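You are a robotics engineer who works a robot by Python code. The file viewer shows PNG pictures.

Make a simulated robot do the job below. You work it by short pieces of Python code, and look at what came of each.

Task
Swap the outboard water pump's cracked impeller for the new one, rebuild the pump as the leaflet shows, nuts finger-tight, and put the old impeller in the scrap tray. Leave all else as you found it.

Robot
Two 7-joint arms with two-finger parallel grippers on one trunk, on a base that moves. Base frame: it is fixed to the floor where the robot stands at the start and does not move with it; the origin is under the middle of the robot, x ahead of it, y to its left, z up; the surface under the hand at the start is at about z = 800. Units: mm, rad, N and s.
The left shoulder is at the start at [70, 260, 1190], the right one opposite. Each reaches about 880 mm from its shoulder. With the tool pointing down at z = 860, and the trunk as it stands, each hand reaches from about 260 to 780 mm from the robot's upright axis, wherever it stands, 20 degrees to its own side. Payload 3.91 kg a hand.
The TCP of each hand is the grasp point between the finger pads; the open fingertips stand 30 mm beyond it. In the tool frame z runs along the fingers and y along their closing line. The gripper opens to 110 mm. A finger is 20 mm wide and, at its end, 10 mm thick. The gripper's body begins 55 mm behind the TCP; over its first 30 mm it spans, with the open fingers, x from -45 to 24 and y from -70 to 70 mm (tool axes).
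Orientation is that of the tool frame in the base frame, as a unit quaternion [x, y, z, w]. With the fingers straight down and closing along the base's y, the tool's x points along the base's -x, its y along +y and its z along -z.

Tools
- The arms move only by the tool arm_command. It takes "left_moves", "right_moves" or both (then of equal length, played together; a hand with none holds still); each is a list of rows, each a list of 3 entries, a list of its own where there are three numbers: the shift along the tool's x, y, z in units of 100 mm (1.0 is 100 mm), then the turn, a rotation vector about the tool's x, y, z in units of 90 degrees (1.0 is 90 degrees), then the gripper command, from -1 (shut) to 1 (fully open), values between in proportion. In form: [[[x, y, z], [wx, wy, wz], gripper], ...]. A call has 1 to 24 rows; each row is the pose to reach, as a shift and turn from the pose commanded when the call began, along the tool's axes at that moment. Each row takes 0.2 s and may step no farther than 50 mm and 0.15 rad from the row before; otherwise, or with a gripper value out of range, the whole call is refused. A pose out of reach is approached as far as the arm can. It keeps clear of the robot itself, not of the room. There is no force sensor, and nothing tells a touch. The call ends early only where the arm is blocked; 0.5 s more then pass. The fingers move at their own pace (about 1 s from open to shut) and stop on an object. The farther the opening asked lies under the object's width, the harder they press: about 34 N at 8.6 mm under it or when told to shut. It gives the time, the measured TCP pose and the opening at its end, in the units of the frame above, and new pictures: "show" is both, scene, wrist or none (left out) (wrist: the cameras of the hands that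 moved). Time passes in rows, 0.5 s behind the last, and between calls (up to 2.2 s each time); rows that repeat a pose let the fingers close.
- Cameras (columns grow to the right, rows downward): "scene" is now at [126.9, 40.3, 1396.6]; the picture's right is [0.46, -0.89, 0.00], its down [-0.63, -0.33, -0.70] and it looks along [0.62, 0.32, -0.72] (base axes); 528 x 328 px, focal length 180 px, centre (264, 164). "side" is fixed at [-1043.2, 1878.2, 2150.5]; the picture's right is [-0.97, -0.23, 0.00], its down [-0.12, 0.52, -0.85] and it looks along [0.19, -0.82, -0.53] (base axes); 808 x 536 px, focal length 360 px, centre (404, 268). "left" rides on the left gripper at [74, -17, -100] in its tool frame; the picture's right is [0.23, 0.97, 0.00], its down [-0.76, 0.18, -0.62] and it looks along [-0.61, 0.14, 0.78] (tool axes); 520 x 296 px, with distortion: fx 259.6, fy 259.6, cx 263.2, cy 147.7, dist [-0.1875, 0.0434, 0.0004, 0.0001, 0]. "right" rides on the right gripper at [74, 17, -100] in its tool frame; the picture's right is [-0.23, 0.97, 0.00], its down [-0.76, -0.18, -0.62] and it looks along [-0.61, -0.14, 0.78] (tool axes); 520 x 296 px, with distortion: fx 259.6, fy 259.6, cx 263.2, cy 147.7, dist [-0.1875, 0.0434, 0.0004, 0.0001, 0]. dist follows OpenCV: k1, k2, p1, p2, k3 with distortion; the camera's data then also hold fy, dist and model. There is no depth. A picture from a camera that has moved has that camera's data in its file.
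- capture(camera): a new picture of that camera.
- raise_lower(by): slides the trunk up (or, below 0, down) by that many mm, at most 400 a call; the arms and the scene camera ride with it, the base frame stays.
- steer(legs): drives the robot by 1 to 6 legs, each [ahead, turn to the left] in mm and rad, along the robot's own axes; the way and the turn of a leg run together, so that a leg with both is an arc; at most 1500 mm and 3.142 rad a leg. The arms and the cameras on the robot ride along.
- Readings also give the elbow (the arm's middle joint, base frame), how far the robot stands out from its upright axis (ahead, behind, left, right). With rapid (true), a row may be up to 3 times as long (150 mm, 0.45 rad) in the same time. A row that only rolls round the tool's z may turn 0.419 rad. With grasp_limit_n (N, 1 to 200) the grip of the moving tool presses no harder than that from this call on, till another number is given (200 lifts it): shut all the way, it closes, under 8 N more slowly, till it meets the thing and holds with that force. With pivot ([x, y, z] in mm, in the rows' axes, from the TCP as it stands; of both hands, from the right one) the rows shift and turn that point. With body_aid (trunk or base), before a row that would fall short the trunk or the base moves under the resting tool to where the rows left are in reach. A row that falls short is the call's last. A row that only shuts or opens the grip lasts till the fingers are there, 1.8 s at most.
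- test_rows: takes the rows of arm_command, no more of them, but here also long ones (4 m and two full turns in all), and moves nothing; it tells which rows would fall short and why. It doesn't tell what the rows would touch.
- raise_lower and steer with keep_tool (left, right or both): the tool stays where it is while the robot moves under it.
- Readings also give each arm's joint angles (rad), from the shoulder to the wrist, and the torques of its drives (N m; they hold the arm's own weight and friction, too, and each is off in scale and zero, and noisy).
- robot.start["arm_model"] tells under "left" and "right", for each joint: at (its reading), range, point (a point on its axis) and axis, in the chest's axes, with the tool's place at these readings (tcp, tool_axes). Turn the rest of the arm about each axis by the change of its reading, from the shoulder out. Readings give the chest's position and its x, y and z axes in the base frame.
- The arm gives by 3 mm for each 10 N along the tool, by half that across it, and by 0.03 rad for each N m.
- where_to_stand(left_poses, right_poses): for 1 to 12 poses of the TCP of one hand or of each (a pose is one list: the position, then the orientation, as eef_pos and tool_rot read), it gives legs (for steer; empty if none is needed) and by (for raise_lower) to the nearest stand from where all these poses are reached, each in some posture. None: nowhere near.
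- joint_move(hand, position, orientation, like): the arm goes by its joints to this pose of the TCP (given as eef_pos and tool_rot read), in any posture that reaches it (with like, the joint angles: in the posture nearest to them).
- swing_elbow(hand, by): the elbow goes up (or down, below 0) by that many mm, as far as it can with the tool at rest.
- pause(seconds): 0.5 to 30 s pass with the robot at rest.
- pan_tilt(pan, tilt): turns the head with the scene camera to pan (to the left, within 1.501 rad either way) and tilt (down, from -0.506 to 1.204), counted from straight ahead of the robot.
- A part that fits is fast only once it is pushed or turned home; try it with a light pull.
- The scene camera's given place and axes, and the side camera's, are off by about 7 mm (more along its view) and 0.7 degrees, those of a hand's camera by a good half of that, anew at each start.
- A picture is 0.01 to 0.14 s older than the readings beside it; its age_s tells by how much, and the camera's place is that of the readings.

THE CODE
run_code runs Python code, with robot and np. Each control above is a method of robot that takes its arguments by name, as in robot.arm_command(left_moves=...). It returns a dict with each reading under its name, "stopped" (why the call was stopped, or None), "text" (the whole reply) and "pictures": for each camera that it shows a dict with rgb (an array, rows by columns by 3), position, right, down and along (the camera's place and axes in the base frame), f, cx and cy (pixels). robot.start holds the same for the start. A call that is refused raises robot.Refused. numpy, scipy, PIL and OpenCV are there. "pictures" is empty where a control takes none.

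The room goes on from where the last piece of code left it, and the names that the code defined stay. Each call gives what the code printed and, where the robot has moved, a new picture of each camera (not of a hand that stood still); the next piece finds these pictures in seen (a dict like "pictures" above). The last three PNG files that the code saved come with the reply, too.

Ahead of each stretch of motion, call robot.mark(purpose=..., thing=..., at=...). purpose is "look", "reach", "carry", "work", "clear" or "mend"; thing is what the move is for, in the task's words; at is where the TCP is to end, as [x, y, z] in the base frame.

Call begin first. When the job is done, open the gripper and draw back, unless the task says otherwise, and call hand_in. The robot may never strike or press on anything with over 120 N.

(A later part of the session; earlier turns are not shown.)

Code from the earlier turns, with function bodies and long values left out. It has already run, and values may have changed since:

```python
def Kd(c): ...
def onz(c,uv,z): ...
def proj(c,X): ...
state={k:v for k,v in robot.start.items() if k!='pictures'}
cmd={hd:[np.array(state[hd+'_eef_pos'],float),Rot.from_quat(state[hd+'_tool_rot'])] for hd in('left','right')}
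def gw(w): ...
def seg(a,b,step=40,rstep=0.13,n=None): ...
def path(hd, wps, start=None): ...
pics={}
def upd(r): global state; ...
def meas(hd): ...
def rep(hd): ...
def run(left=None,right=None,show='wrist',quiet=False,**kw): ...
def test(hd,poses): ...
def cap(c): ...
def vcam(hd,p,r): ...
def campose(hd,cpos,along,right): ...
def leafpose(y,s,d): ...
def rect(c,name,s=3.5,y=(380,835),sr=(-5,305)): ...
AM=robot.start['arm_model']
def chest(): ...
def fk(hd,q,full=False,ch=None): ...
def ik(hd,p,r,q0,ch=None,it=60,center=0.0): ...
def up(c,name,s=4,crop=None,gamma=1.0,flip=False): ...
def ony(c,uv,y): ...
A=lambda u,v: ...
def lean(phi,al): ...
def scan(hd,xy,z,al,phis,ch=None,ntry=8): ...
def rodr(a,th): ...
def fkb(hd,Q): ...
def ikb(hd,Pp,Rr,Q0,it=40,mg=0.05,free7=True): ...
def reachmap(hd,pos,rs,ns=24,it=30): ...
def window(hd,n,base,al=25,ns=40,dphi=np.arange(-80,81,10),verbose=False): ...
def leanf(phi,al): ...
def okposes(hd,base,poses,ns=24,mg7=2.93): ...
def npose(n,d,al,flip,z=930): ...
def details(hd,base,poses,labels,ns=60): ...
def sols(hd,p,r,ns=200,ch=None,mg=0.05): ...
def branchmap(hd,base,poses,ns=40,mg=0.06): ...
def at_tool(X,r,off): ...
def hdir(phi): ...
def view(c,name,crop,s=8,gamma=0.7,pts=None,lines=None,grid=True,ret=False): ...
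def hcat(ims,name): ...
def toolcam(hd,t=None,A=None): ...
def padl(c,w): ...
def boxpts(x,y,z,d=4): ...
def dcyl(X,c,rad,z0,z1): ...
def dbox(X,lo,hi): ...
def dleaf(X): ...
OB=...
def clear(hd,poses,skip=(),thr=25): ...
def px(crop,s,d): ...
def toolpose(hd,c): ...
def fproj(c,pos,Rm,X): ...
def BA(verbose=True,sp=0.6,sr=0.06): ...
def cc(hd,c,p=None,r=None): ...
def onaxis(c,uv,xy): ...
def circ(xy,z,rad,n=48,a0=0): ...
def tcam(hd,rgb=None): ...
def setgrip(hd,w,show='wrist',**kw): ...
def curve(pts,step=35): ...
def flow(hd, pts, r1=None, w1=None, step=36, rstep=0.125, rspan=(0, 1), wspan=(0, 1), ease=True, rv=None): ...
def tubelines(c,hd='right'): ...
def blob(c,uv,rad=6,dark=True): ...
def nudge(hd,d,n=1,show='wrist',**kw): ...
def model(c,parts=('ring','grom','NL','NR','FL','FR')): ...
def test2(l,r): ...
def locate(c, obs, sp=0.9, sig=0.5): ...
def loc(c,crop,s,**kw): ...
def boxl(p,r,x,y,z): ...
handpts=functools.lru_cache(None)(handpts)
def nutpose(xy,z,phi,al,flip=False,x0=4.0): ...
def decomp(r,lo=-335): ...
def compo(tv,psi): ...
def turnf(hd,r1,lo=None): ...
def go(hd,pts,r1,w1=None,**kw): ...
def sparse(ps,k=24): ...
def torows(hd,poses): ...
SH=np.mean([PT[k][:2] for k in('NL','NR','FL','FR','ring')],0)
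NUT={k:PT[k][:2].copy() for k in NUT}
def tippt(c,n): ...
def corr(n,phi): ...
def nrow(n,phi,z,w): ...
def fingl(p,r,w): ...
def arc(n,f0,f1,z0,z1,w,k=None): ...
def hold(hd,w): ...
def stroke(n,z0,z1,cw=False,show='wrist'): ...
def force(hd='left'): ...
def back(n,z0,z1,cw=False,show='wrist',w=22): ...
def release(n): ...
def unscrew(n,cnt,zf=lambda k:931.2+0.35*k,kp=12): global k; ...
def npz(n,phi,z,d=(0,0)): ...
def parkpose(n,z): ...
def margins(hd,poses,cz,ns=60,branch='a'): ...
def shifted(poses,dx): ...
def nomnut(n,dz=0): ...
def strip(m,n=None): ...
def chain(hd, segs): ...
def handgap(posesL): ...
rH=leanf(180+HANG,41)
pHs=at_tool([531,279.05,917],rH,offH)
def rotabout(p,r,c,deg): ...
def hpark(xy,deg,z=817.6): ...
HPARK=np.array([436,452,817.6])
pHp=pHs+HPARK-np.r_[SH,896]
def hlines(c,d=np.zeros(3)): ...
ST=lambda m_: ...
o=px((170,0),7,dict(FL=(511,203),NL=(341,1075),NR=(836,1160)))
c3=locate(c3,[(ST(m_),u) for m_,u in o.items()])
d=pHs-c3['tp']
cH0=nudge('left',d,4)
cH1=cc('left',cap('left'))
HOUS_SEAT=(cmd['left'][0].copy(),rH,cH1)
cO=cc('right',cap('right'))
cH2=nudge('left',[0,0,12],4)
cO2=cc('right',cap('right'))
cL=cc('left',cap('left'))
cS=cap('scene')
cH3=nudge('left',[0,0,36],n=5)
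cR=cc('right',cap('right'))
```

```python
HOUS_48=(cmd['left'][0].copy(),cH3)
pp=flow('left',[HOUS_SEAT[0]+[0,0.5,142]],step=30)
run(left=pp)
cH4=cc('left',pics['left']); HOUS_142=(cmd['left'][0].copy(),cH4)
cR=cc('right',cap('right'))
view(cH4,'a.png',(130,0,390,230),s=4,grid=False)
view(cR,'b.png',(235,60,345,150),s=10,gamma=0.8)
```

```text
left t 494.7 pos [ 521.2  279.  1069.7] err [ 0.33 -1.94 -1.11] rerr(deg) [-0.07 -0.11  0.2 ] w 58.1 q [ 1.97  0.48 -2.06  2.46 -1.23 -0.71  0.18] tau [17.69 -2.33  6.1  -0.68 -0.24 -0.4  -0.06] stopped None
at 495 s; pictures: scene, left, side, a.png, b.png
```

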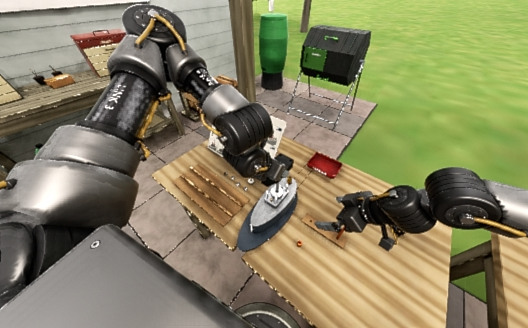

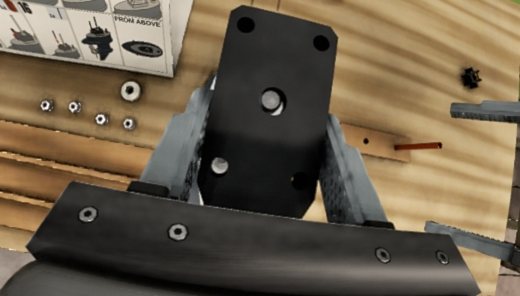

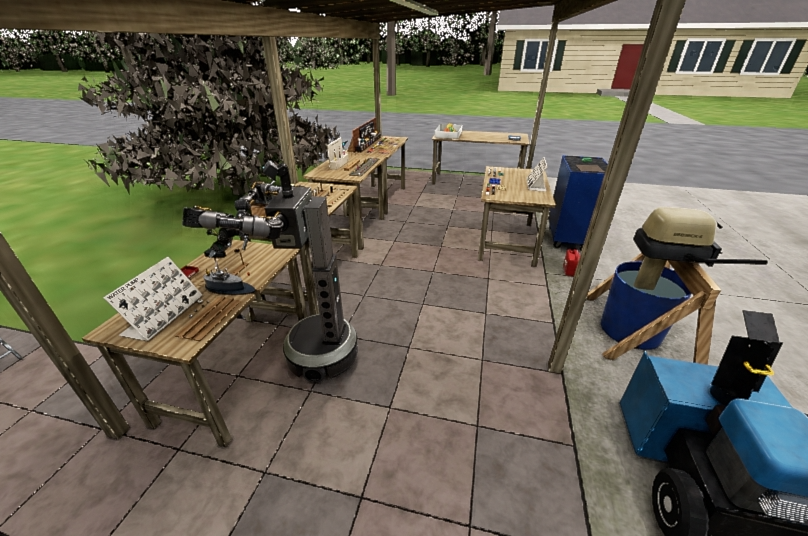

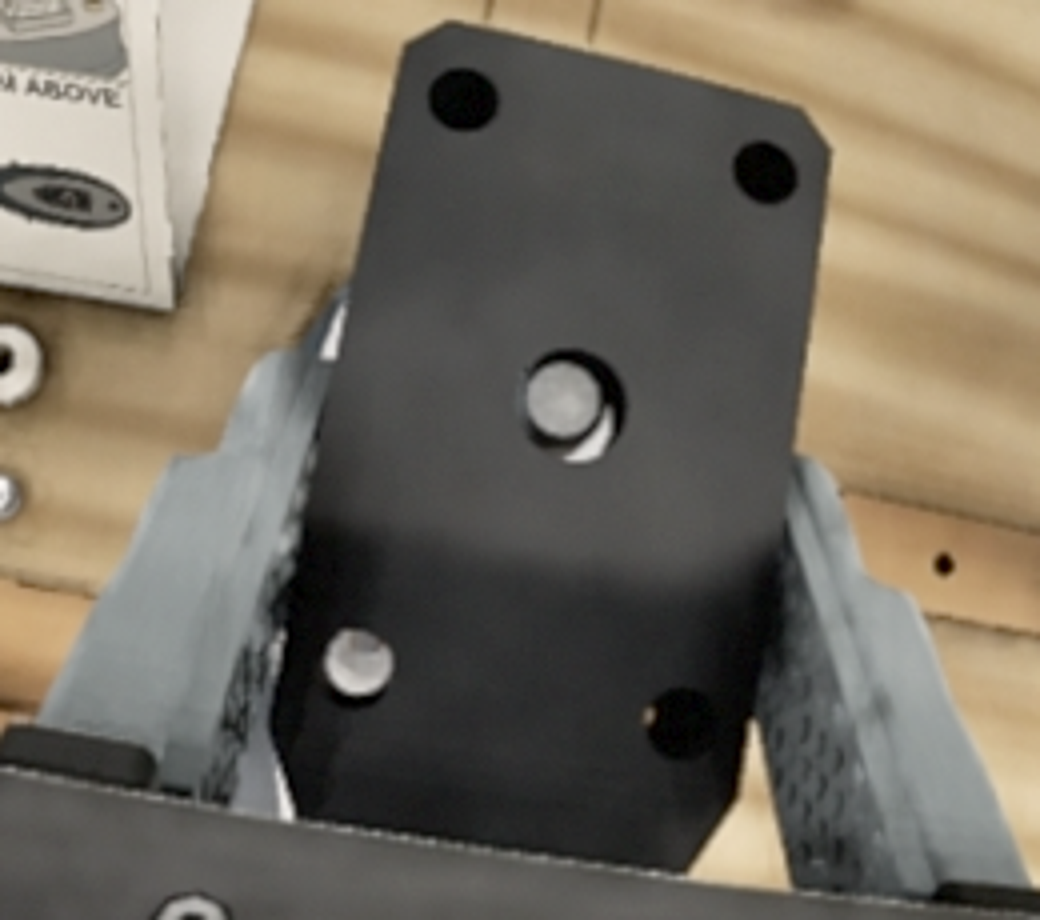

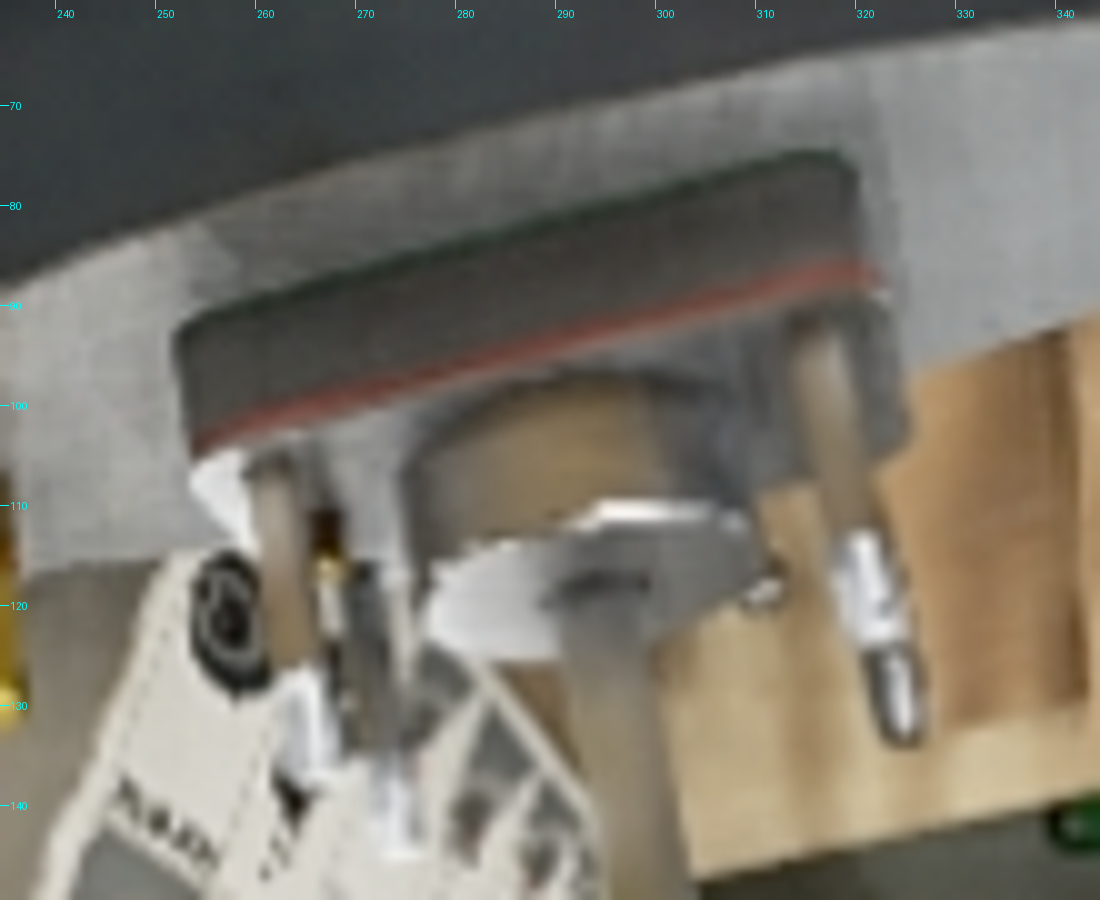

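```python
print(cH4['position'],cH4['tp'])
zt=926.1+ (cH4['tp'][2]-HOUS_SEAT[2]['tp'][2]); print('top z',zt, HOUS_SEAT[2]['tp'])
print('shaft',onz(cH4,(130+562/4-0.5,401/4-0.5),1064),'hole',onz(cH4,(130+574/4-0.5,406/4-0.5),zt))
L=[circ(SH,896,23),circ(SH,916,23),circ(SH,916,7),circ(SH,939.4,6)]+[circ(NUT[n][:2],939.4,3.5) for n in NUT]
view(cR,'b.png',(245,80,335,150),s=12,gamma=0.8,lines=L)
pHp=HOUS_SEAT[0]+HPARK-np.r_[SH,896]
top=HOUS_SEAT[0]+[0,0.5,178]
pp=flow('left',[top],step=20,ease=False)
sv=cmd['left'];cmd['left']=[top,sv[1]]
p2=flow('left',[top+[-15,75,0],pHp+[0,0,90],pHp+[0,0,8]])
cmd['left']=sv
print(len(pp),len(p2));print(test('left',sparse(pp+p2)))
print(clear('left',p2,skip=('hous','shaft')))
```

```text
[ 514.8   296.54 1189.52] [ 520.97  278.58 1069.77]
top z 1068.2004909669868 [520.99 278.89 927.67]
shaft [ 545.52  279.29 1064.  ] hole [ 544.19  278.33 1068.2 ]
2 12
every row is in reach
{('fing', 'board'): (23.2, 11)}
at 495 s; pictures: scene, side, b.png
```

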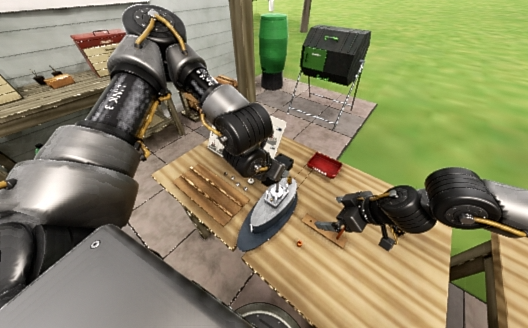

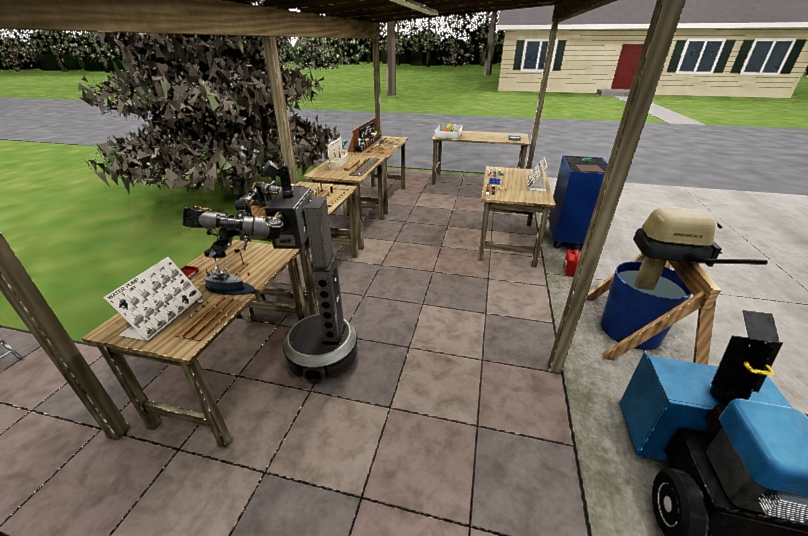

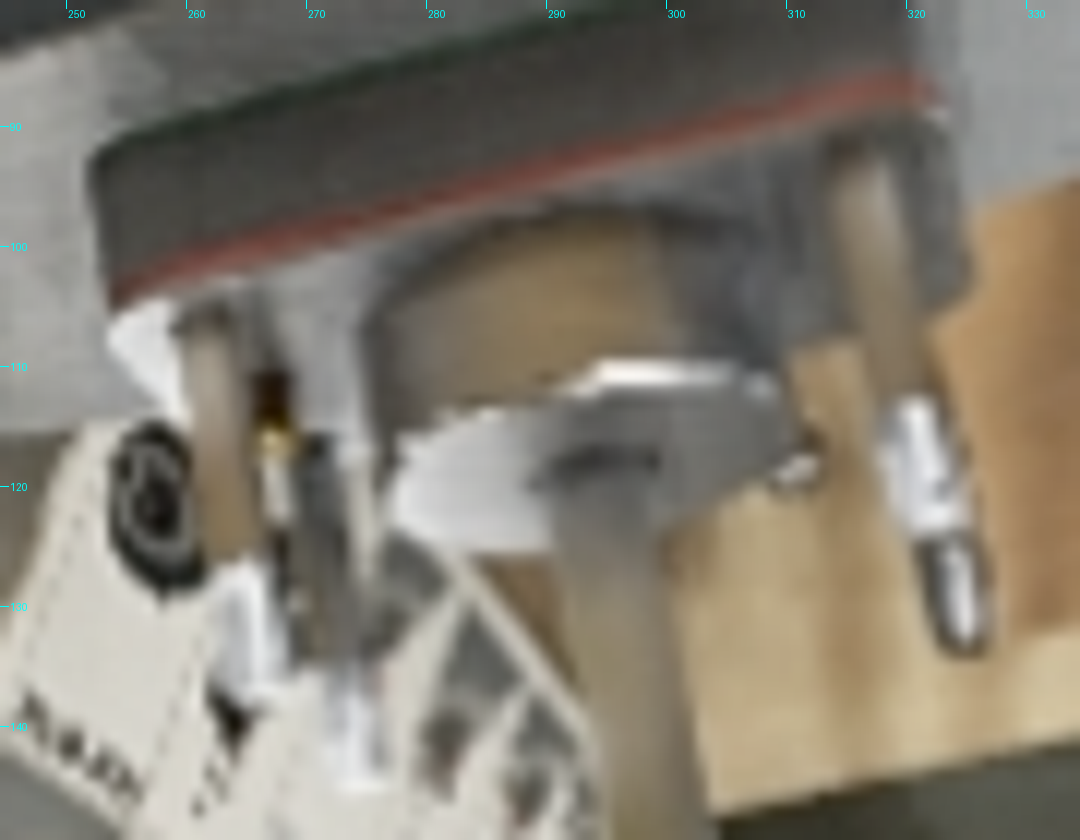

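```python
top=HOUS_SEAT[0]+[0.8,1.0,179]
pp=flow('left',[top],step=20,ease=False)
sv=cmd['left'];cmd['left']=[top,sv[1]]
p2=flow('left',[top+[-15,75,0],pHp+[0,0,90],pHp+[0,0,8]])
cmd['left']=sv
HOUS_TOP=top.copy()
run(left=pp+[pp[-1]]+p2)
cH5=cc('left',pics['left'])
view(cH5,'a.png',(0,0,520,296),s=2,grid=False)
```

```text
left t 498.7 pos [411.7 451.7 858.6] err [ 0.8  -1.73  0.19] rerr(deg) [-0.07 -0.11  0.2 ] w 58.1 q [ 1.11  1.28 -2.15  2.19  0.24 -0.75 -1.73] tau [ 8.96  5.9   6.09  3.65  1.73  0.36 -0.03] stopped None
at 499 s; pictures: scene, left, side, a.png
```

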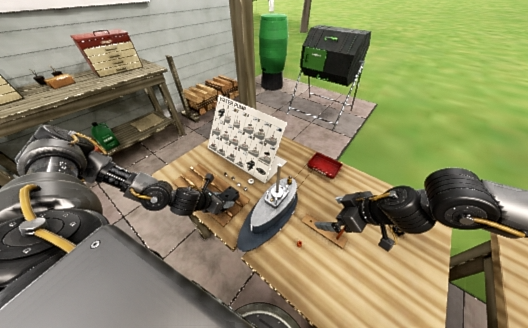

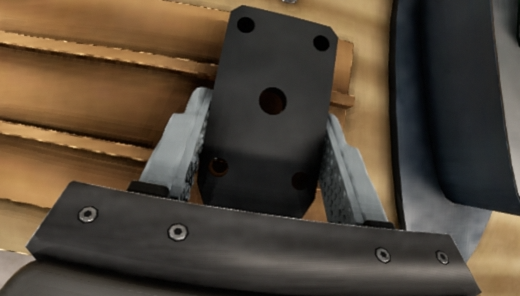

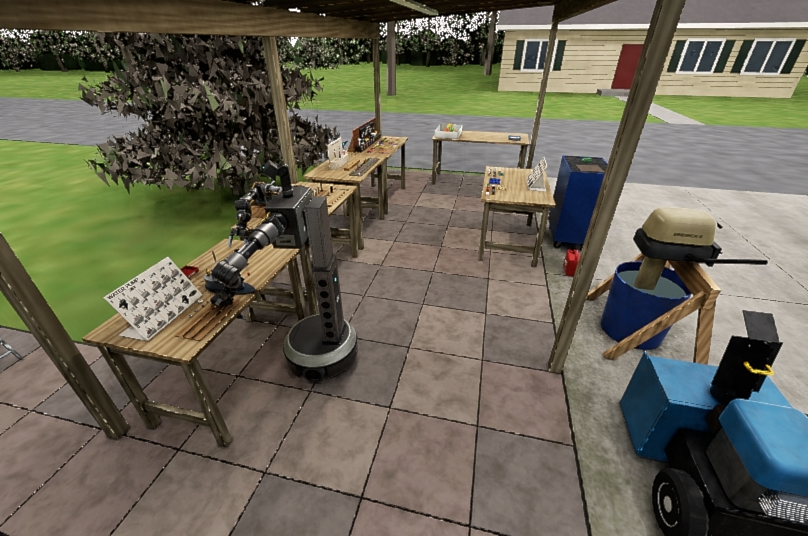

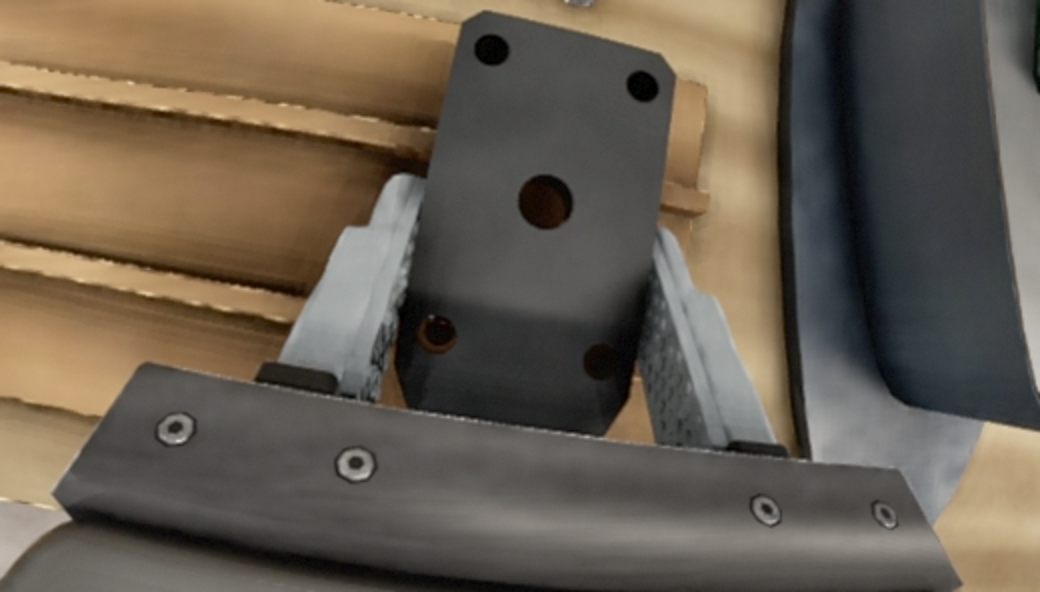

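```python
run(left=path('left',[dict(p=pHp+[0,0,1.5],n=2),dict(p=pHp+[0,0,-1.0],n=2)]))
cH6=cc('left',pics['left']); print(cH6['tp'], 'expected z',HOUS_SEAT[2]['tp'][2]-896+817.6)
view(cH6,'a.png',(130,0,390,230),s=4,grid=False)
cR=cc('right',cap('right'))
L=[circ(SH,896,23),circ(SH,916,23),circ(SH,916,7),circ(SH,939.4,6)]+[circ(NUT[n][:2],939.4,3.5) for n in NUT]
view(cR,'b.png',(245,80,335,150),s=12,gamma=0.8,lines=[proj(cR,l) for l in L])
```

```text
left t 499.9 pos [412.  452.3 849.8] err [ 1.1  -1.13  0.39] rerr(deg) [-0.03 -0.22  0.1 ] w 58.1 q [ 1.07  1.27 -2.11  2.17  0.25 -0.75 -1.75] tau [ 8.11  6.16  5.82  2.67  1.65  0.41 -0.09] stopped None
[411.63 452.31 850.46] expected z 849.2668262983
at 500 s; pictures: scene, left, side, a.png, b.png
```

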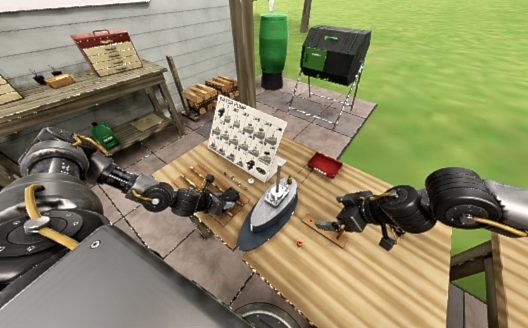

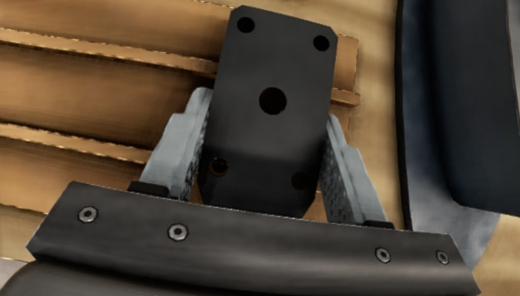

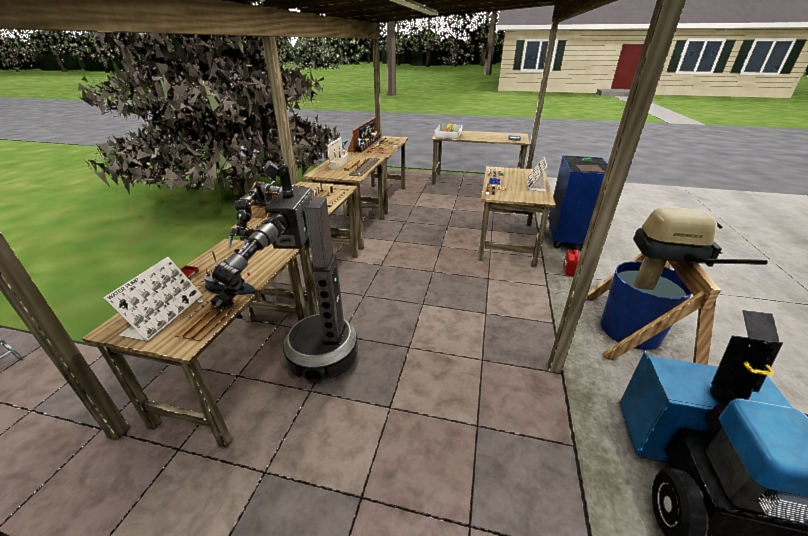

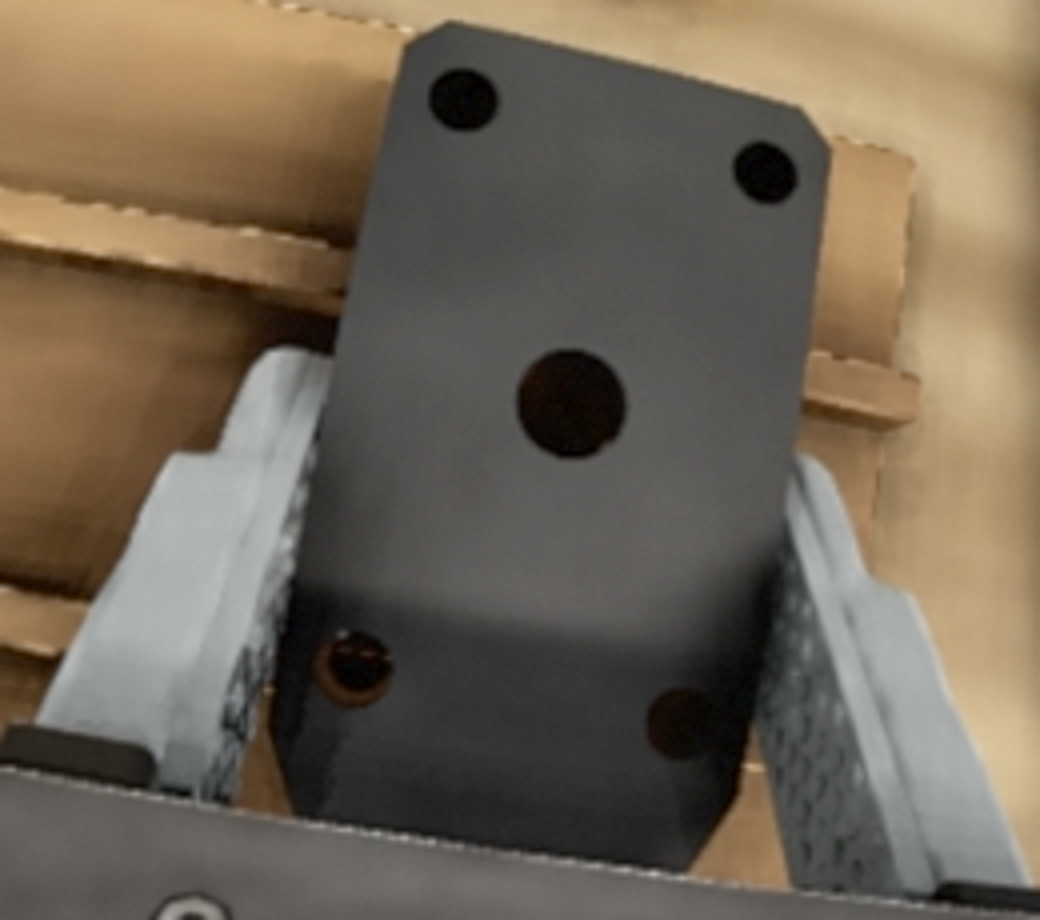

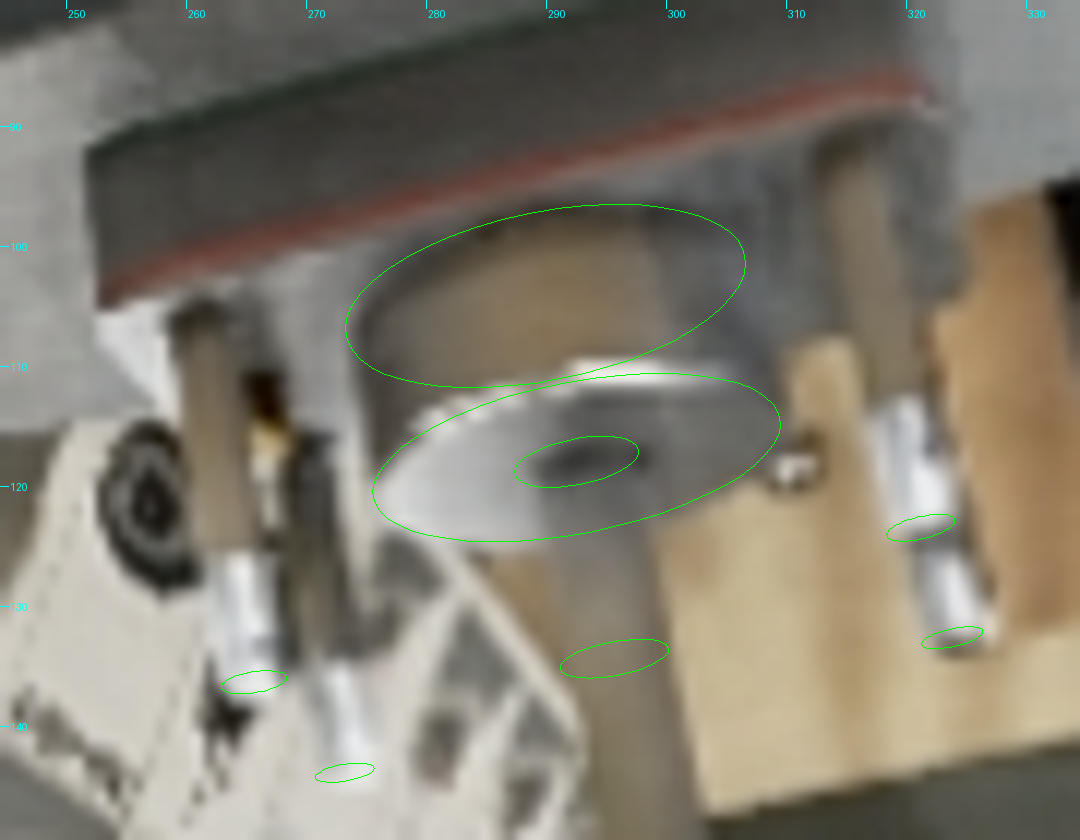

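```python
tR=tcam('right',cR['rgb'])
view(tR,'a.png',(310,60,520,250),s=5,gamma=0.8,lines=padl(tR,110))
view(tR,'b.png',(20,60,230,250),s=5,gamma=0.8,lines=padl(tR,110))
tL=tcam('left',cH6['rgb'])
view(tL,'c.png',(120,70,250,220),s=7,gamma=0.8,lines=padl(tL,58.1))
```

```text
at 500 s; pictures: a.png, b.png, c.png
```

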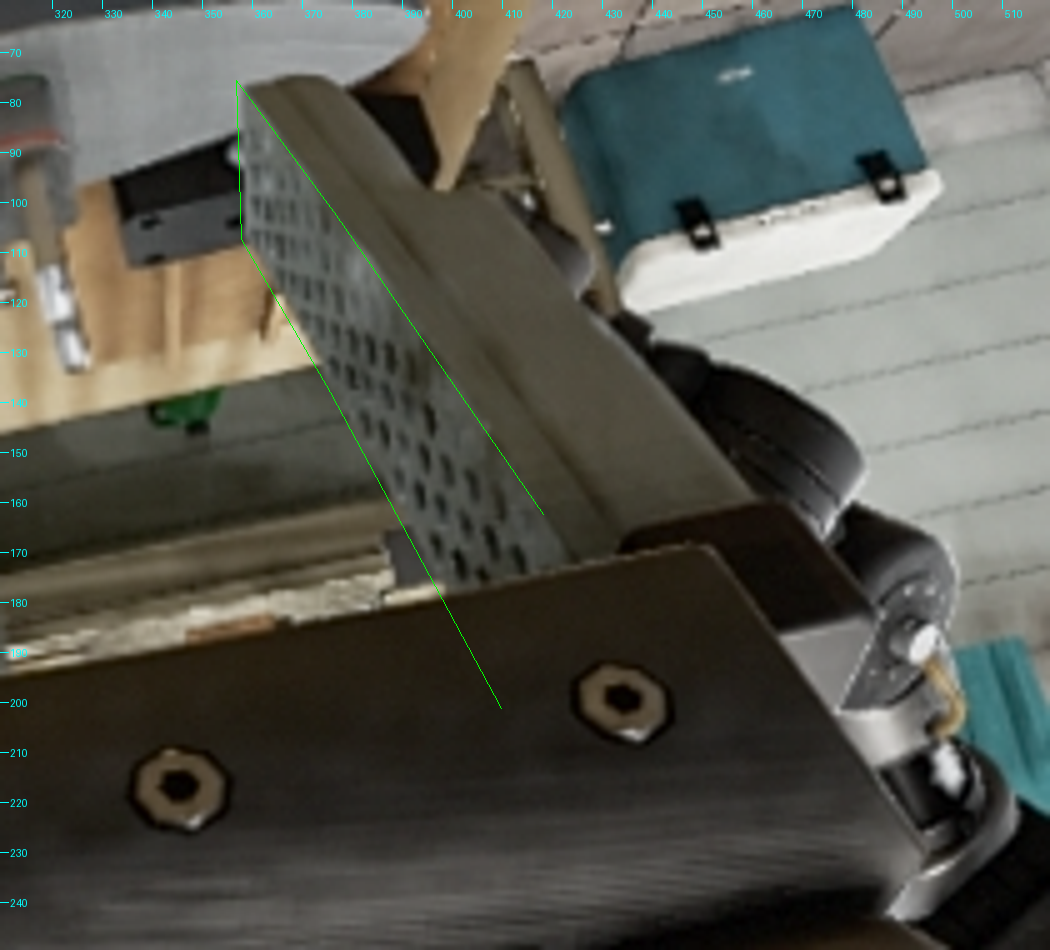

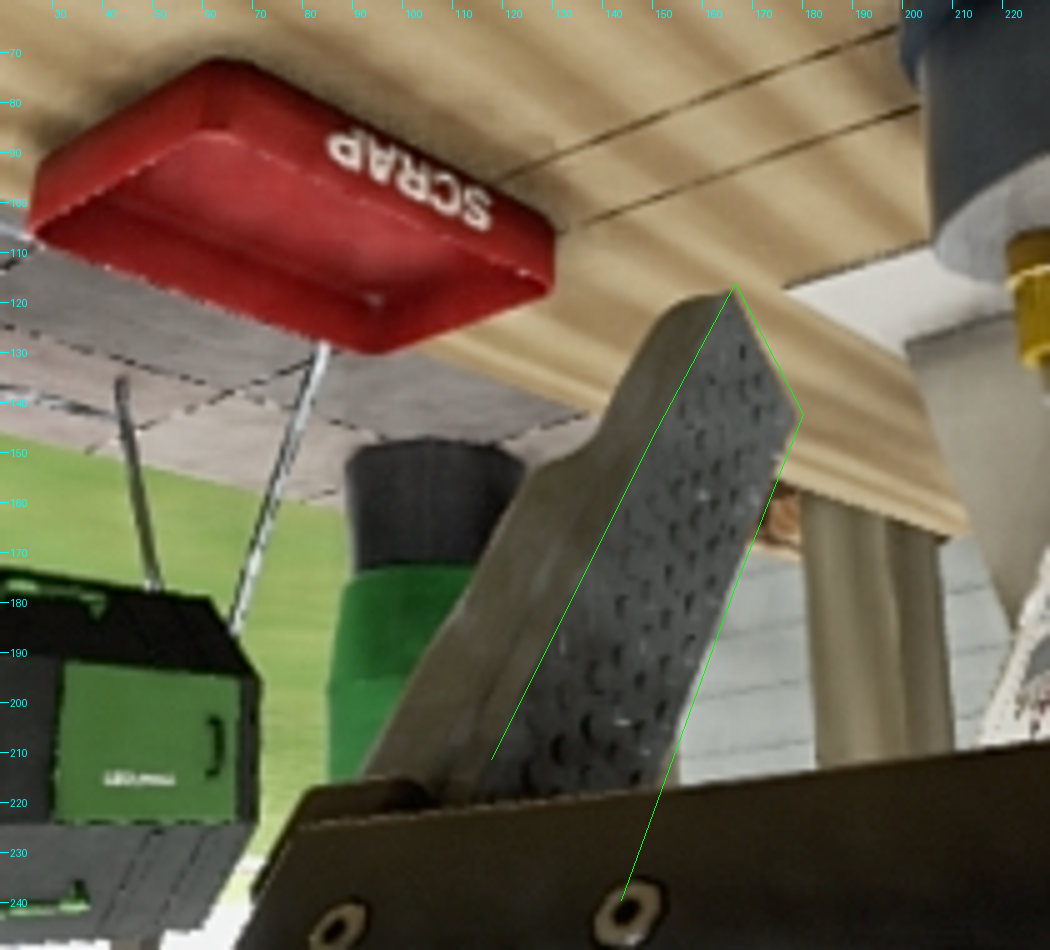

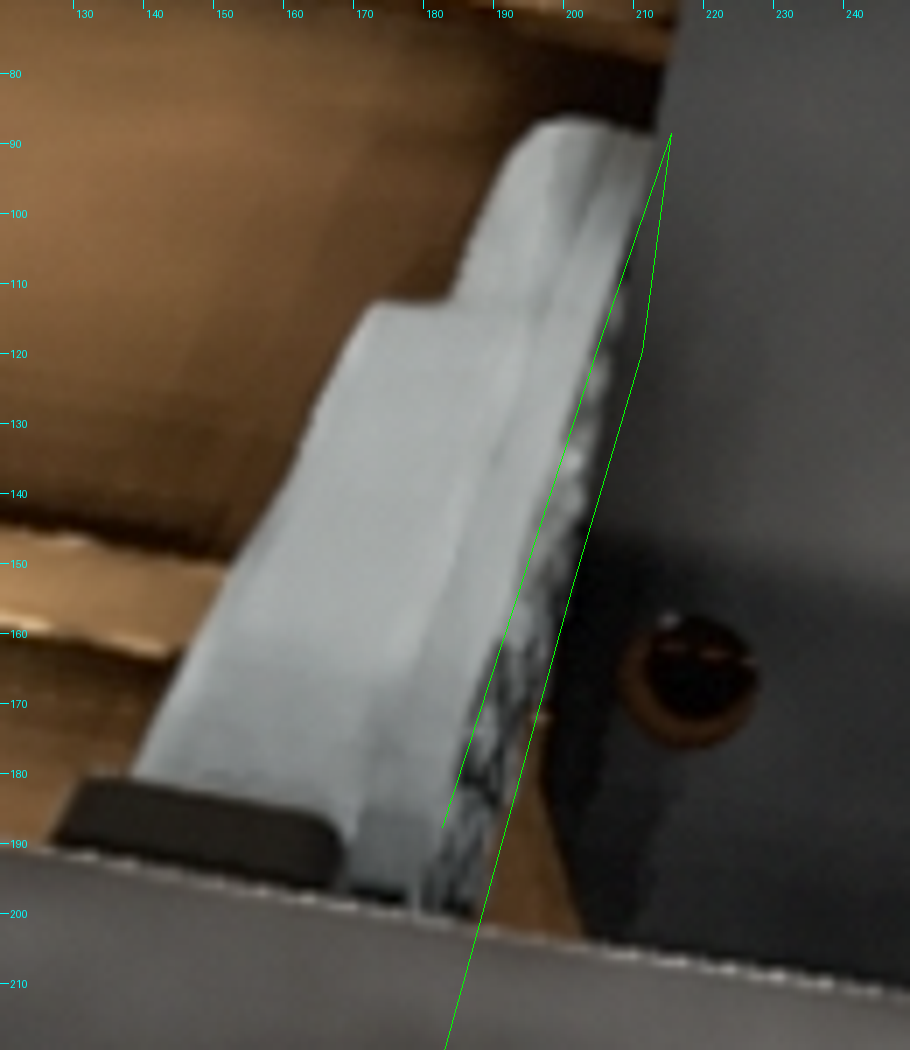

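```python
STUDS=[np.array(NUT[n][:2]) for n in NUT]
def gclear(hd,p,r,w):
    H=handpts(hd,w);F=r.apply(H['fing'])+p;B=np.vstack([r.apply(H[k])+p for k in('body','cam','wrist')])
    ds=min(dcyl(F,s,3.8,880,939.6).min() for s in STUDS);db=dcyl(B,SH,6,880,1064).min()
    dbs=min(dcyl(B,s,3.8,880,939.6).min() for s in STUDS)
    return round(ds,1),round(db,1),round(min(dbs,(B[:,2]-896).min()),1)
def gpose(phi,al,xc,zc,flip=False):
    # the fingertip's lower corner lies xc beyond the shaft's axis, at height zc
    r=leanf(phi,al) if flip else lean(phi,al);u=-np.array([np.cos(np.radians(phi)),np.sin(np.radians(phi)),0])
    return at_tool(np.r_[SH[:2],zc]+u*xc,r,[-10 if flip else 10,0,30]),r
for w in (46,51,40,45):
  print('w',w)
  for phi in (180,170,135,130,125):
    best=[]
    for al in range(34,80,2):
      for xc in(0,):
        for zc in(900,902,904,906):
          p,r=gpose(phi,al,xc,zc);g=gclear('left',p,r,w);best.append((min(g),al,xc,zc,g))
    print(phi,[sorted([b for b in best if b[3]==z])[-1][1:] for z in(900,902,904,906)])
```

```text
w 46
180 [(38, 0, 900, (np.float64(1.6), np.float64(3.0), np.float64(29.5))), (38, 0, 902, (np.float64(2.6), np.float64(3.0), np.float64(31.0))), (38, 0, 904, (np.float64(3.8), np.float64(3.0), np.float64(32.6))), (40, 0, 906, (np.float64(3.4), np.float64(6.5), np.float64(33.8)))]
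170 [(36, 0, 900, (np.float64(-0.2), np.float64(-0.5), np.float64(28.0))), (38, 0, 902, (np.float64(-0.3), np.float64(3.0), np.float64(29.2))), (38, 0, 904, (np.float64(0.6), np.float64(3.0), np.float64(30.8))), (38, 0, 906, (np.float64(1.4), np.float64(3.0), np.float64(32.4)))]
135 [(44, 0, 900, (np.float64(-3.1), np.float64(13.5), np.float64(26.4))), (44, 0, 902, (np.float64(-3.1), np.float64(13.5), np.float64(27.8))), (44, 0, 904, (np.float64(-3.1), np.float64(13.5), np.float64(29.3))), (44, 0, 906, (np.float64(-3.1), np.float64(13.5), np.float64(30.7)))]
130 [(48, 0, 900, (np.float64(-2.3), np.float64(20.4), np.float64(15.9))), (48, 0, 902, (np.float64(-2.3), np.float64(20.4), np.float64(17.9))), (48, 0, 904, (np.float64(-2.3), np.float64(20.4), np.float64(19.9))), (48, 0, 906, (np.float64(-2.3), np.float64(20.4), np.float64(21.9)))]
125 [(54, 0, 900, (np.float64(-1.3), np.float64(30.4), np.float64(0.1))), (54, 0, 902, (np.float64(-1.3), np.float64(30.4), np.float64(2.1))), (56, 0, 904, (np.float64(-0.5), np.float64(33.7), np.float64(-1.2))), (56, 0, 906, (np.float64(-0.5), np.float64(33.7), np.float64(0.8)))]
w 51
180 [(38, 0, 900, (np.float64(3.0), np.float64(3.0), np.float64(29.5))), (38, 0, 902, (np.float64(3.9), np.float64(3.0), np.float64(31.0))), (40, 0, 904, (np.float64(3.6), np.float64(6.5), np.float64(32.3))), (40, 0, 906, (np.float64(4.7), np.float64(6.5), np.float64(33.8)))]
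170 [(36, 0, 900, (np.float64(-0.3), np.float64(-0.5), np.float64(28.0))), (38, 0, 902, (np.float64(-0.4), np.float64(3.0), np.float64(29.2))), (38, 0, 904, (np.float64(0.6), np.float64(3.0), np.float64(30.8))), (38, 0, 906, (np.float64(1.4), np.float64(3.0), np.float64(32.4)))]
135 [(38, 0, 900, (np.float64(-3.2), np.float64(3.0), np.float64(27.1))), (38, 0, 902, (np.float64(-3.2), np.float64(3.0), np.float64(28.7))), (38, 0, 904, (np.float64(-3.2), np.float64(3.0), np.float64(30.3))), (38, 0, 906, (np.float64(-3.2), np.float64(3.0), np.float64(31.8)))]
130 [(42, 0, 900, (np.float64(-2.7), np.float64(10.0), np.float64(27.3))), (42, 0, 902, (np.float64(-2.7), np.float64(10.0), np.float64(28.8))), (42, 0, 904, (np.float64(-2.7), np.float64(10.0), np.float64(30.3))), (42, 0, 906, (np.float64(-2.7), np.float64(10.0), np.float64(31.7)))]
125 [(54, 0, 900, (np.float64(-2.1), np.float64(30.4), np.float64(0.1))), (54, 0, 902, (np.float64(-2.1), np.float64(30.4), np.float64(2.1))), (56, 0, 904, (np.float64(-1.1), np.float64(33.7), np.float64(-1.2))), (56, 0, 906, (np.float64(-1.1), np.float64(33.7), np.float64(0.8)))]
w 40
180 [(38, 0, 900, (np.float64(1.1), np.float64(3.0), np.float64(29.5))), (38, 0, 902, (np.float64(2.1), np.float64(3.0), np.float64(31.0))), (38, 0, 904, (np.float64(3.2), np.float64(3.0), np.float64(32.6))), (38, 0, 906, (np.float64(4.4), np.float64(3.0), np.float64(34.2)))]
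170 [(36, 0, 900, (np.float64(-0.3), np.float64(-0.5), np.float64(28.0))), (38, 0, 902, (np.float64(-0.4), np.float64(3.0), np.float64(29.2))), (38, 0, 904, (np.float64(0.6), np.float64(3.0), np.float64(30.8))), (38, 0, 906, (np.float64(1.4), np.float64(3.0), np.float64(32.4)))]
135 [(54, 0, 900, (np.float64(-0.2), np.float64(30.4), np.float64(0.1))), (54, 0, 902, (np.float64(-0.2), np.float64(30.4), np.float64(2.1))), (54, 0, 904, (np.float64(-0.2), np.float64(30.4), np.float64(4.1))), (56, 0, 906, (np.float64(-0.2), np.float64(33.7), np.float64(0.8)))]
130 [(52, 0, 900, (np.float64(0.6), np.float64(27.1), np.float64(5.4))), (54, 0, 902, (np.float64(0.6), np.float64(30.4), np.float64(2.1))), (54, 0, 904, (np.float64(0.6), np.float64(30.4), np.float64(4.1))), (56, 0, 906, (np.float64(0.6), np.float64(33.7), np.float64(0.8)))]
125 [(38, 0, 900, (np.float64(1.1), np.float64(3.0), np.float64(28.6))), (40, 0, 902, (np.float64(1.1), np.float64(6.5), np.float64(29.9))), (42, 0, 904, (np.float64(1.1), np.float64(10.0), np.float64(31.2))), (44, 0, 906, (np.float64(1.1), np.float64(13.5), np.float64(32.4)))]
w 45
180 [(38, 0, 900, (np.float64(1.5), np.float64(3.0), np.float64(29.5))), (38, 0, 902, (np.float64(2.5), np.float64(3.0), np.float64(31.0))), (38, 0, 904, (np.float64(3.6), np.float64(3.0), np.float64(32.6))), (40, 0, 906, (np.float64(3.3), np.float64(6.5), np.float64(33.8)))]
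170 [(36, 0, 900, (np.float64(-0.2), np.float64(-0.5), np.float64(28.0))), (38, 0, 902, (np.float64(-0.3), np.float64(3.0), np.float64(29.2))), (38, 0, 904, (np.float64(0.6), np.float64(3.0), np.float64(30.8))), (38, 0, 906, (np.float64(1.4), np.float64(3.0), np.float64(32.4)))]
135 [(54, 0, 900, (np.float64(-2.7), np.float64(30.4), np.float64(0.1))), (54, 0, 902, (np.float64(-2.7), np.float64(30.4), np.float64(2.1))), (56, 0, 904, (np.float64(-2.7), np.float64(33.7), np.float64(-1.2))), (56, 0, 906, (np.float64(-2.7), np.float64(33.7), np.float64(0.8)))]
130 [(54, 0, 900, (np.float64(-1.9), np.float64(30.4), np.float64(0.1))), (54, 0, 902, (np.float64(-1.9), np.float64(30.4), np.float64(2.1))), (56, 0, 904, (np.float64(-1.9), np.float64(33.7), np.float64(-1.2))), (56, 0, 906, (np.float64(-1.9), np.float64(33.7), np.float64(0.8)))]
125 [(54, 0, 900, (np.float64(-0.9), np.float64(30.4), np.float64(0.1))), (54, 0, 902, (np.float64(-0.9), np.float64(30.4), np.float64(2.1))), (54, 0, 904, (np.float64(-0.9), np.float64(30.4), np.float64(4.1))), (56, 0, 906, (np.float64(-0.2), np.float64(33.7), np.float64(0.8)))]
at 500 s; pictures: none, as the robot has not moved
```

```python
np.set_printoptions(precision=2,suppress=True,linewidth=200)
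cz=chest()[0][2];print(chest()[0]);print(np.array(AM['left']['range']))
for phi,al in((180,39),(177,39),(0,39)):
    p,r=gpose(phi,al,0,903.5);ps=[(p+[0,0,z],r,0) for z in(0,40,80,120,160,178)]
    for c_ in(cz,cz+60,cz-60):
        m,Q=margins('left',ps,c_);print(phi,c_,m);
        if c_==cz: print(Q)
for phi,al in((180,39),(0,39)):
    p,r=gpose(phi,al,0,903.5)
    for z in(0,90,178):
        s=sols('right',p+[0,0,z],r)
        print('right',phi,z,s if not isinstance(s,tuple) else [getattr(x,'shape',x) for x in s] )
```

```text
[  75.9    7.3 1272.5]
[[-1.15  2.97]
 [-0.4   2.57]
 [-2.57  2.57]
 [ 0.03  2.51]
 [-1.47  1.47]
 [-2.01  2.01]
 [-3.    3.  ]]
180 1272.5 [ 0.18 -0.03 -0.12 -0.06 -0.03 -0.03]
[[ 1.31  0.62 -1.69  2.19 -1.26 -1.    2.82]
 [ 1.39  0.59 -1.64  2.27 -1.47 -0.9   3.03]
 [ 1.57  0.57 -1.73  2.33 -1.47 -0.79 -3.12]
 [ 1.71  0.56 -1.75  2.38 -1.47 -0.67 -3.06]
 [ 1.83  0.56 -1.73  2.41 -1.47 -0.55 -3.03]
 [ 1.87  0.57 -1.71  2.41 -1.47 -0.49 -3.03]]
180 1332.5 [ 0.45  0.31  0.06 -0.1  -0.08 -0.06]
180 1212.5 [-0.1  -0.08 -0.04 -0.03 -0.05 -0.06]
177 1272.5 [ 0.32  0.12 -0.   -0.05 -0.07 -0.08]
[[ 1.32  0.66 -1.72  2.19 -1.13 -0.98  2.66]
 [ 1.4   0.64 -1.66  2.27 -1.34 -0.89  2.88]
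 [ 2.07  0.32 -2.56  2.33 -0.57 -0.8   3.  ]
 [ 2.2   0.31 -2.57  2.37 -0.57 -0.7   3.05]
 [ 2.33  0.31 -2.56  2.39 -0.57 -0.59  3.08]
 [ 2.38  0.31 -2.56  2.39 -0.57 -0.54  3.08]]
177 1332.5 [ 0.45  0.36  0.22  0.04 -0.03 -0.05]
177 1212.5 [ 0.04 -0.03 -0.06 -0.08 -0.08 -0.08]
0 1272.5 [-1. -1. -1. -1. -1. -1.]
[[ 1.6  -0.1  -2.57  0.85 -1.47  1.08 -1.11]
 [ 1.46  0.11 -2.57  0.66  1.47  2.01  1.59]
 [ 1.79 -0.08 -2.57  1.03 -1.47  1.16 -1.07]
 [ 1.89 -0.07 -2.57  1.11 -1.47  1.2  -1.06]
 [ 1.88 -0.12 -2.57  0.94 -1.47  1.26 -1.45]
 [ 2.02 -0.06 -2.57  1.21 -1.47  1.25 -1.05]]
0 1332.5 [-1. -1. -1. -1. -1. -1.]
0 1212.5 [-1. -1. -1. -1. -1. -1.]
right 180 0 [(0, 7), (0, 7, 3)]
right 180 90 [(0, 7), (0, 7, 3)]
right 180 178 [(0, 7), (0, 7, 3)]
right 0 0 [(0, 7), (0, 7, 3)]
right 0 90 [(0, 7), (0, 7, 3)]
right 0 178 [(0, 7), (0, 7, 3)]
at 500 s; pictures: none, as the robot has not moved
```

```python
def gpark(xy,zb,phi,al=39,zc=7.5):
    p,r=gpose(phi,al,0,896+zc);return p+np.r_[xy,zb]-np.r_[SH[:2],896],r
for c_ in(1320,1350,1380):
    ps=[(gpose(ph,39,0,903.5+z)[0],lean(ph,39),0) for ph,z in((180,0),(180,25),(180,48),(172,80),(165,120),(163,178))]
    m,Q=margins('left',ps,c_);print(c_,m,Q[:,6])
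    for xy,zb in(((565,660),799),((545,650),799),((427,545),807.7),((427,620),807.7),((480,560),807.7)):
        ps=[gpark(xy,zb,ph)+(0,) for ph in(150,165,180,195,210)]
        m,Q=margins('left',ps,c_);print('   ',xy,m,Q[:,3],Q[:,6])
```

```text
1320 [0.42 0.33 0.18 0.26 0.22 0.17] [2.41 2.67 2.82 2.6  2.47 2.55]
    (565, 660) [0.7  0.94 1.11 1.15 1.13] [0.74 0.98 1.14 1.25 1.31] [1.13 1.23 1.4  1.56 1.84]
    (545, 650) [0.85 1.06 1.18 1.16 1.11] [0.88 1.1  1.25 1.35 1.4 ] [1.01 1.19 1.39 1.61 1.82]
    (427, 545) [0.87 0.76 0.67 0.6  0.57] [1.64 1.75 1.84 1.91 1.95] [1.   1.12 1.45 1.38 1.95]
    (427, 620) [1.12 0.98 0.87 0.78 0.72] [1.39 1.54 1.65 1.74 1.79] [0.93 1.17 1.31 1.66 1.76]
    (480, 560) [1.04 0.91 0.81 0.74 0.71] [1.48 1.6  1.7  1.77 1.81] [0.98 1.12 1.33 1.5  1.75]
1350 [0.49 0.43 0.38 0.32 0.26 0.19] [1.54 2.33 2.62 2.41 2.34 2.49]
    (565, 660) [0.52 0.82 1.   1.12 1.17] [0.55 0.85 1.04 1.15 1.21] [1.29 1.3  1.44 1.57 1.76]
    (545, 650) [0.72 0.95 1.11 1.22 1.2 ] [0.76 0.99 1.15 1.25 1.31] [1.14 1.24 1.38 1.55 1.79]
    (427, 545) [0.96 0.84 0.76 0.69 0.66] [1.56 1.67 1.76 1.82 1.86] [0.99 1.17 1.43 1.6  1.88]
    (427, 620) [1.19 1.07 0.95 0.86 0.81] [1.3  1.45 1.56 1.65 1.71] [0.94 1.15 1.41 1.61 1.87]
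    (480, 560) [1.12 1.   0.9  0.83 0.79] [1.39 1.52 1.61 1.68 1.72] [0.97 1.11 1.11 1.27 1.68]
1380 [0.55 0.5  0.45 0.38 0.32 0.23] [1.49 1.64 2.22 2.17 2.17 2.39]
    (565, 660) [-1.    0.65  0.87  1.    1.06] [0.09 0.69 0.9  1.04 1.1 ] [1.26 1.44 1.37 1.64 1.81]
    (545, 650) [0.51 0.82 0.99 1.11 1.16] [0.55 0.85 1.03 1.14 1.2 ] [1.23 1.33 1.43 1.58 1.63]
    (427, 545) [1.06 0.94 0.85 0.79 0.75] [1.45 1.57 1.66 1.72 1.76] [0.85 1.09 1.39 1.59 1.83]
    (427, 620) [1.16 1.18 1.05 0.96 0.9 ] [1.19 1.34 1.46 1.55 1.61] [0.88 0.98 1.33 1.59 1.38]
    (480, 560) [1.14 1.1  0.99 0.92 0.88] [1.29 1.41 1.53 1.59 1.63] [0.97 1.   1.32 1.62 1.63]
at 500 s; pictures: none, as the robot has not moved
```

```python
c_,C_=chest();Qs,_=sols('right',cmd['right'][0],cmd['right'][1],ch=(c_+[0,0,90],C_));print(len(Qs),Qs[:3],state['right']['q'] if 'q' in state.get('right',{}) else list(state.keys()))
assert len(Qs)>0
run(left=path('left',[dict(p=pHp+[0,0,-1.8],n=1)]),show='none')
robot.mark(purpose='clear',thing='pump housing',at=[float(v) for v in pHp+[0,0,90]])
cH6=cc('left',cap('left'))
setgrip('left',68);cH7=cc('left',cap('left'))
HOUS_PARK=(cmd['left'][0].copy(),cmd['left'][1],cH6,cH7)
hcat([view(c,'',(150,0,380,230),s=2.5,grid=False,ret=True) for c in(cH6,cH7)],'a.png')
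```

```text
112 [[ 0.19 -0.35 -0.26  1.95  0.67 -1.95 -1.58]
 [ 0.81  0.36 -0.94  1.9  -1.35 -0.56  1.35]
 [ 1.75  0.19 -2.5   1.97 -0.05 -0.32  1.78]] ['stopped', 'text', 't', 'left_eef_pos', 'left_tool_rot', 'left_grip_width', 'left_joint angles', 'left_joint torques', 'left_elbow', 'right_eef_pos', 'right_tool_rot', 'right_grip_width', 'right_joint angles', 'right_joint torques', 'right_elbow', "left joints allow a turn about the tool's z of", 'trunk travel left (down, up)', 'robot x, y, heading', 'stands out', 'chest position', 'chest axes', 'head pan, tilt']
left t 500.3 pos [412.  452.4 849.8] err [ 1.1  -1.03  1.19] rerr(deg) [ 0.04 -0.22  0.24] w 58.1 q [ 1.07  1.27 -2.11  2.17  0.25 -0.75 -1.75] tau [ 6.94  5.82  5.07  2.59  1.24  0.49 -0.09] stopped None
left t 501.1 pos [411.4 451.3 848.4] err [ 0.5  -2.13 -0.21] rerr(deg) [-0.03 -0.22  0.1 ] w 67.9 q [ 1.06  1.27 -2.11  2.17  0.26 -0.74 -1.75] tau [ 8.37  6.86  5.35  3.11  1.49  0.4  -0.09] stopped None
at 501 s; pictures: scene, left, side, a.png
```

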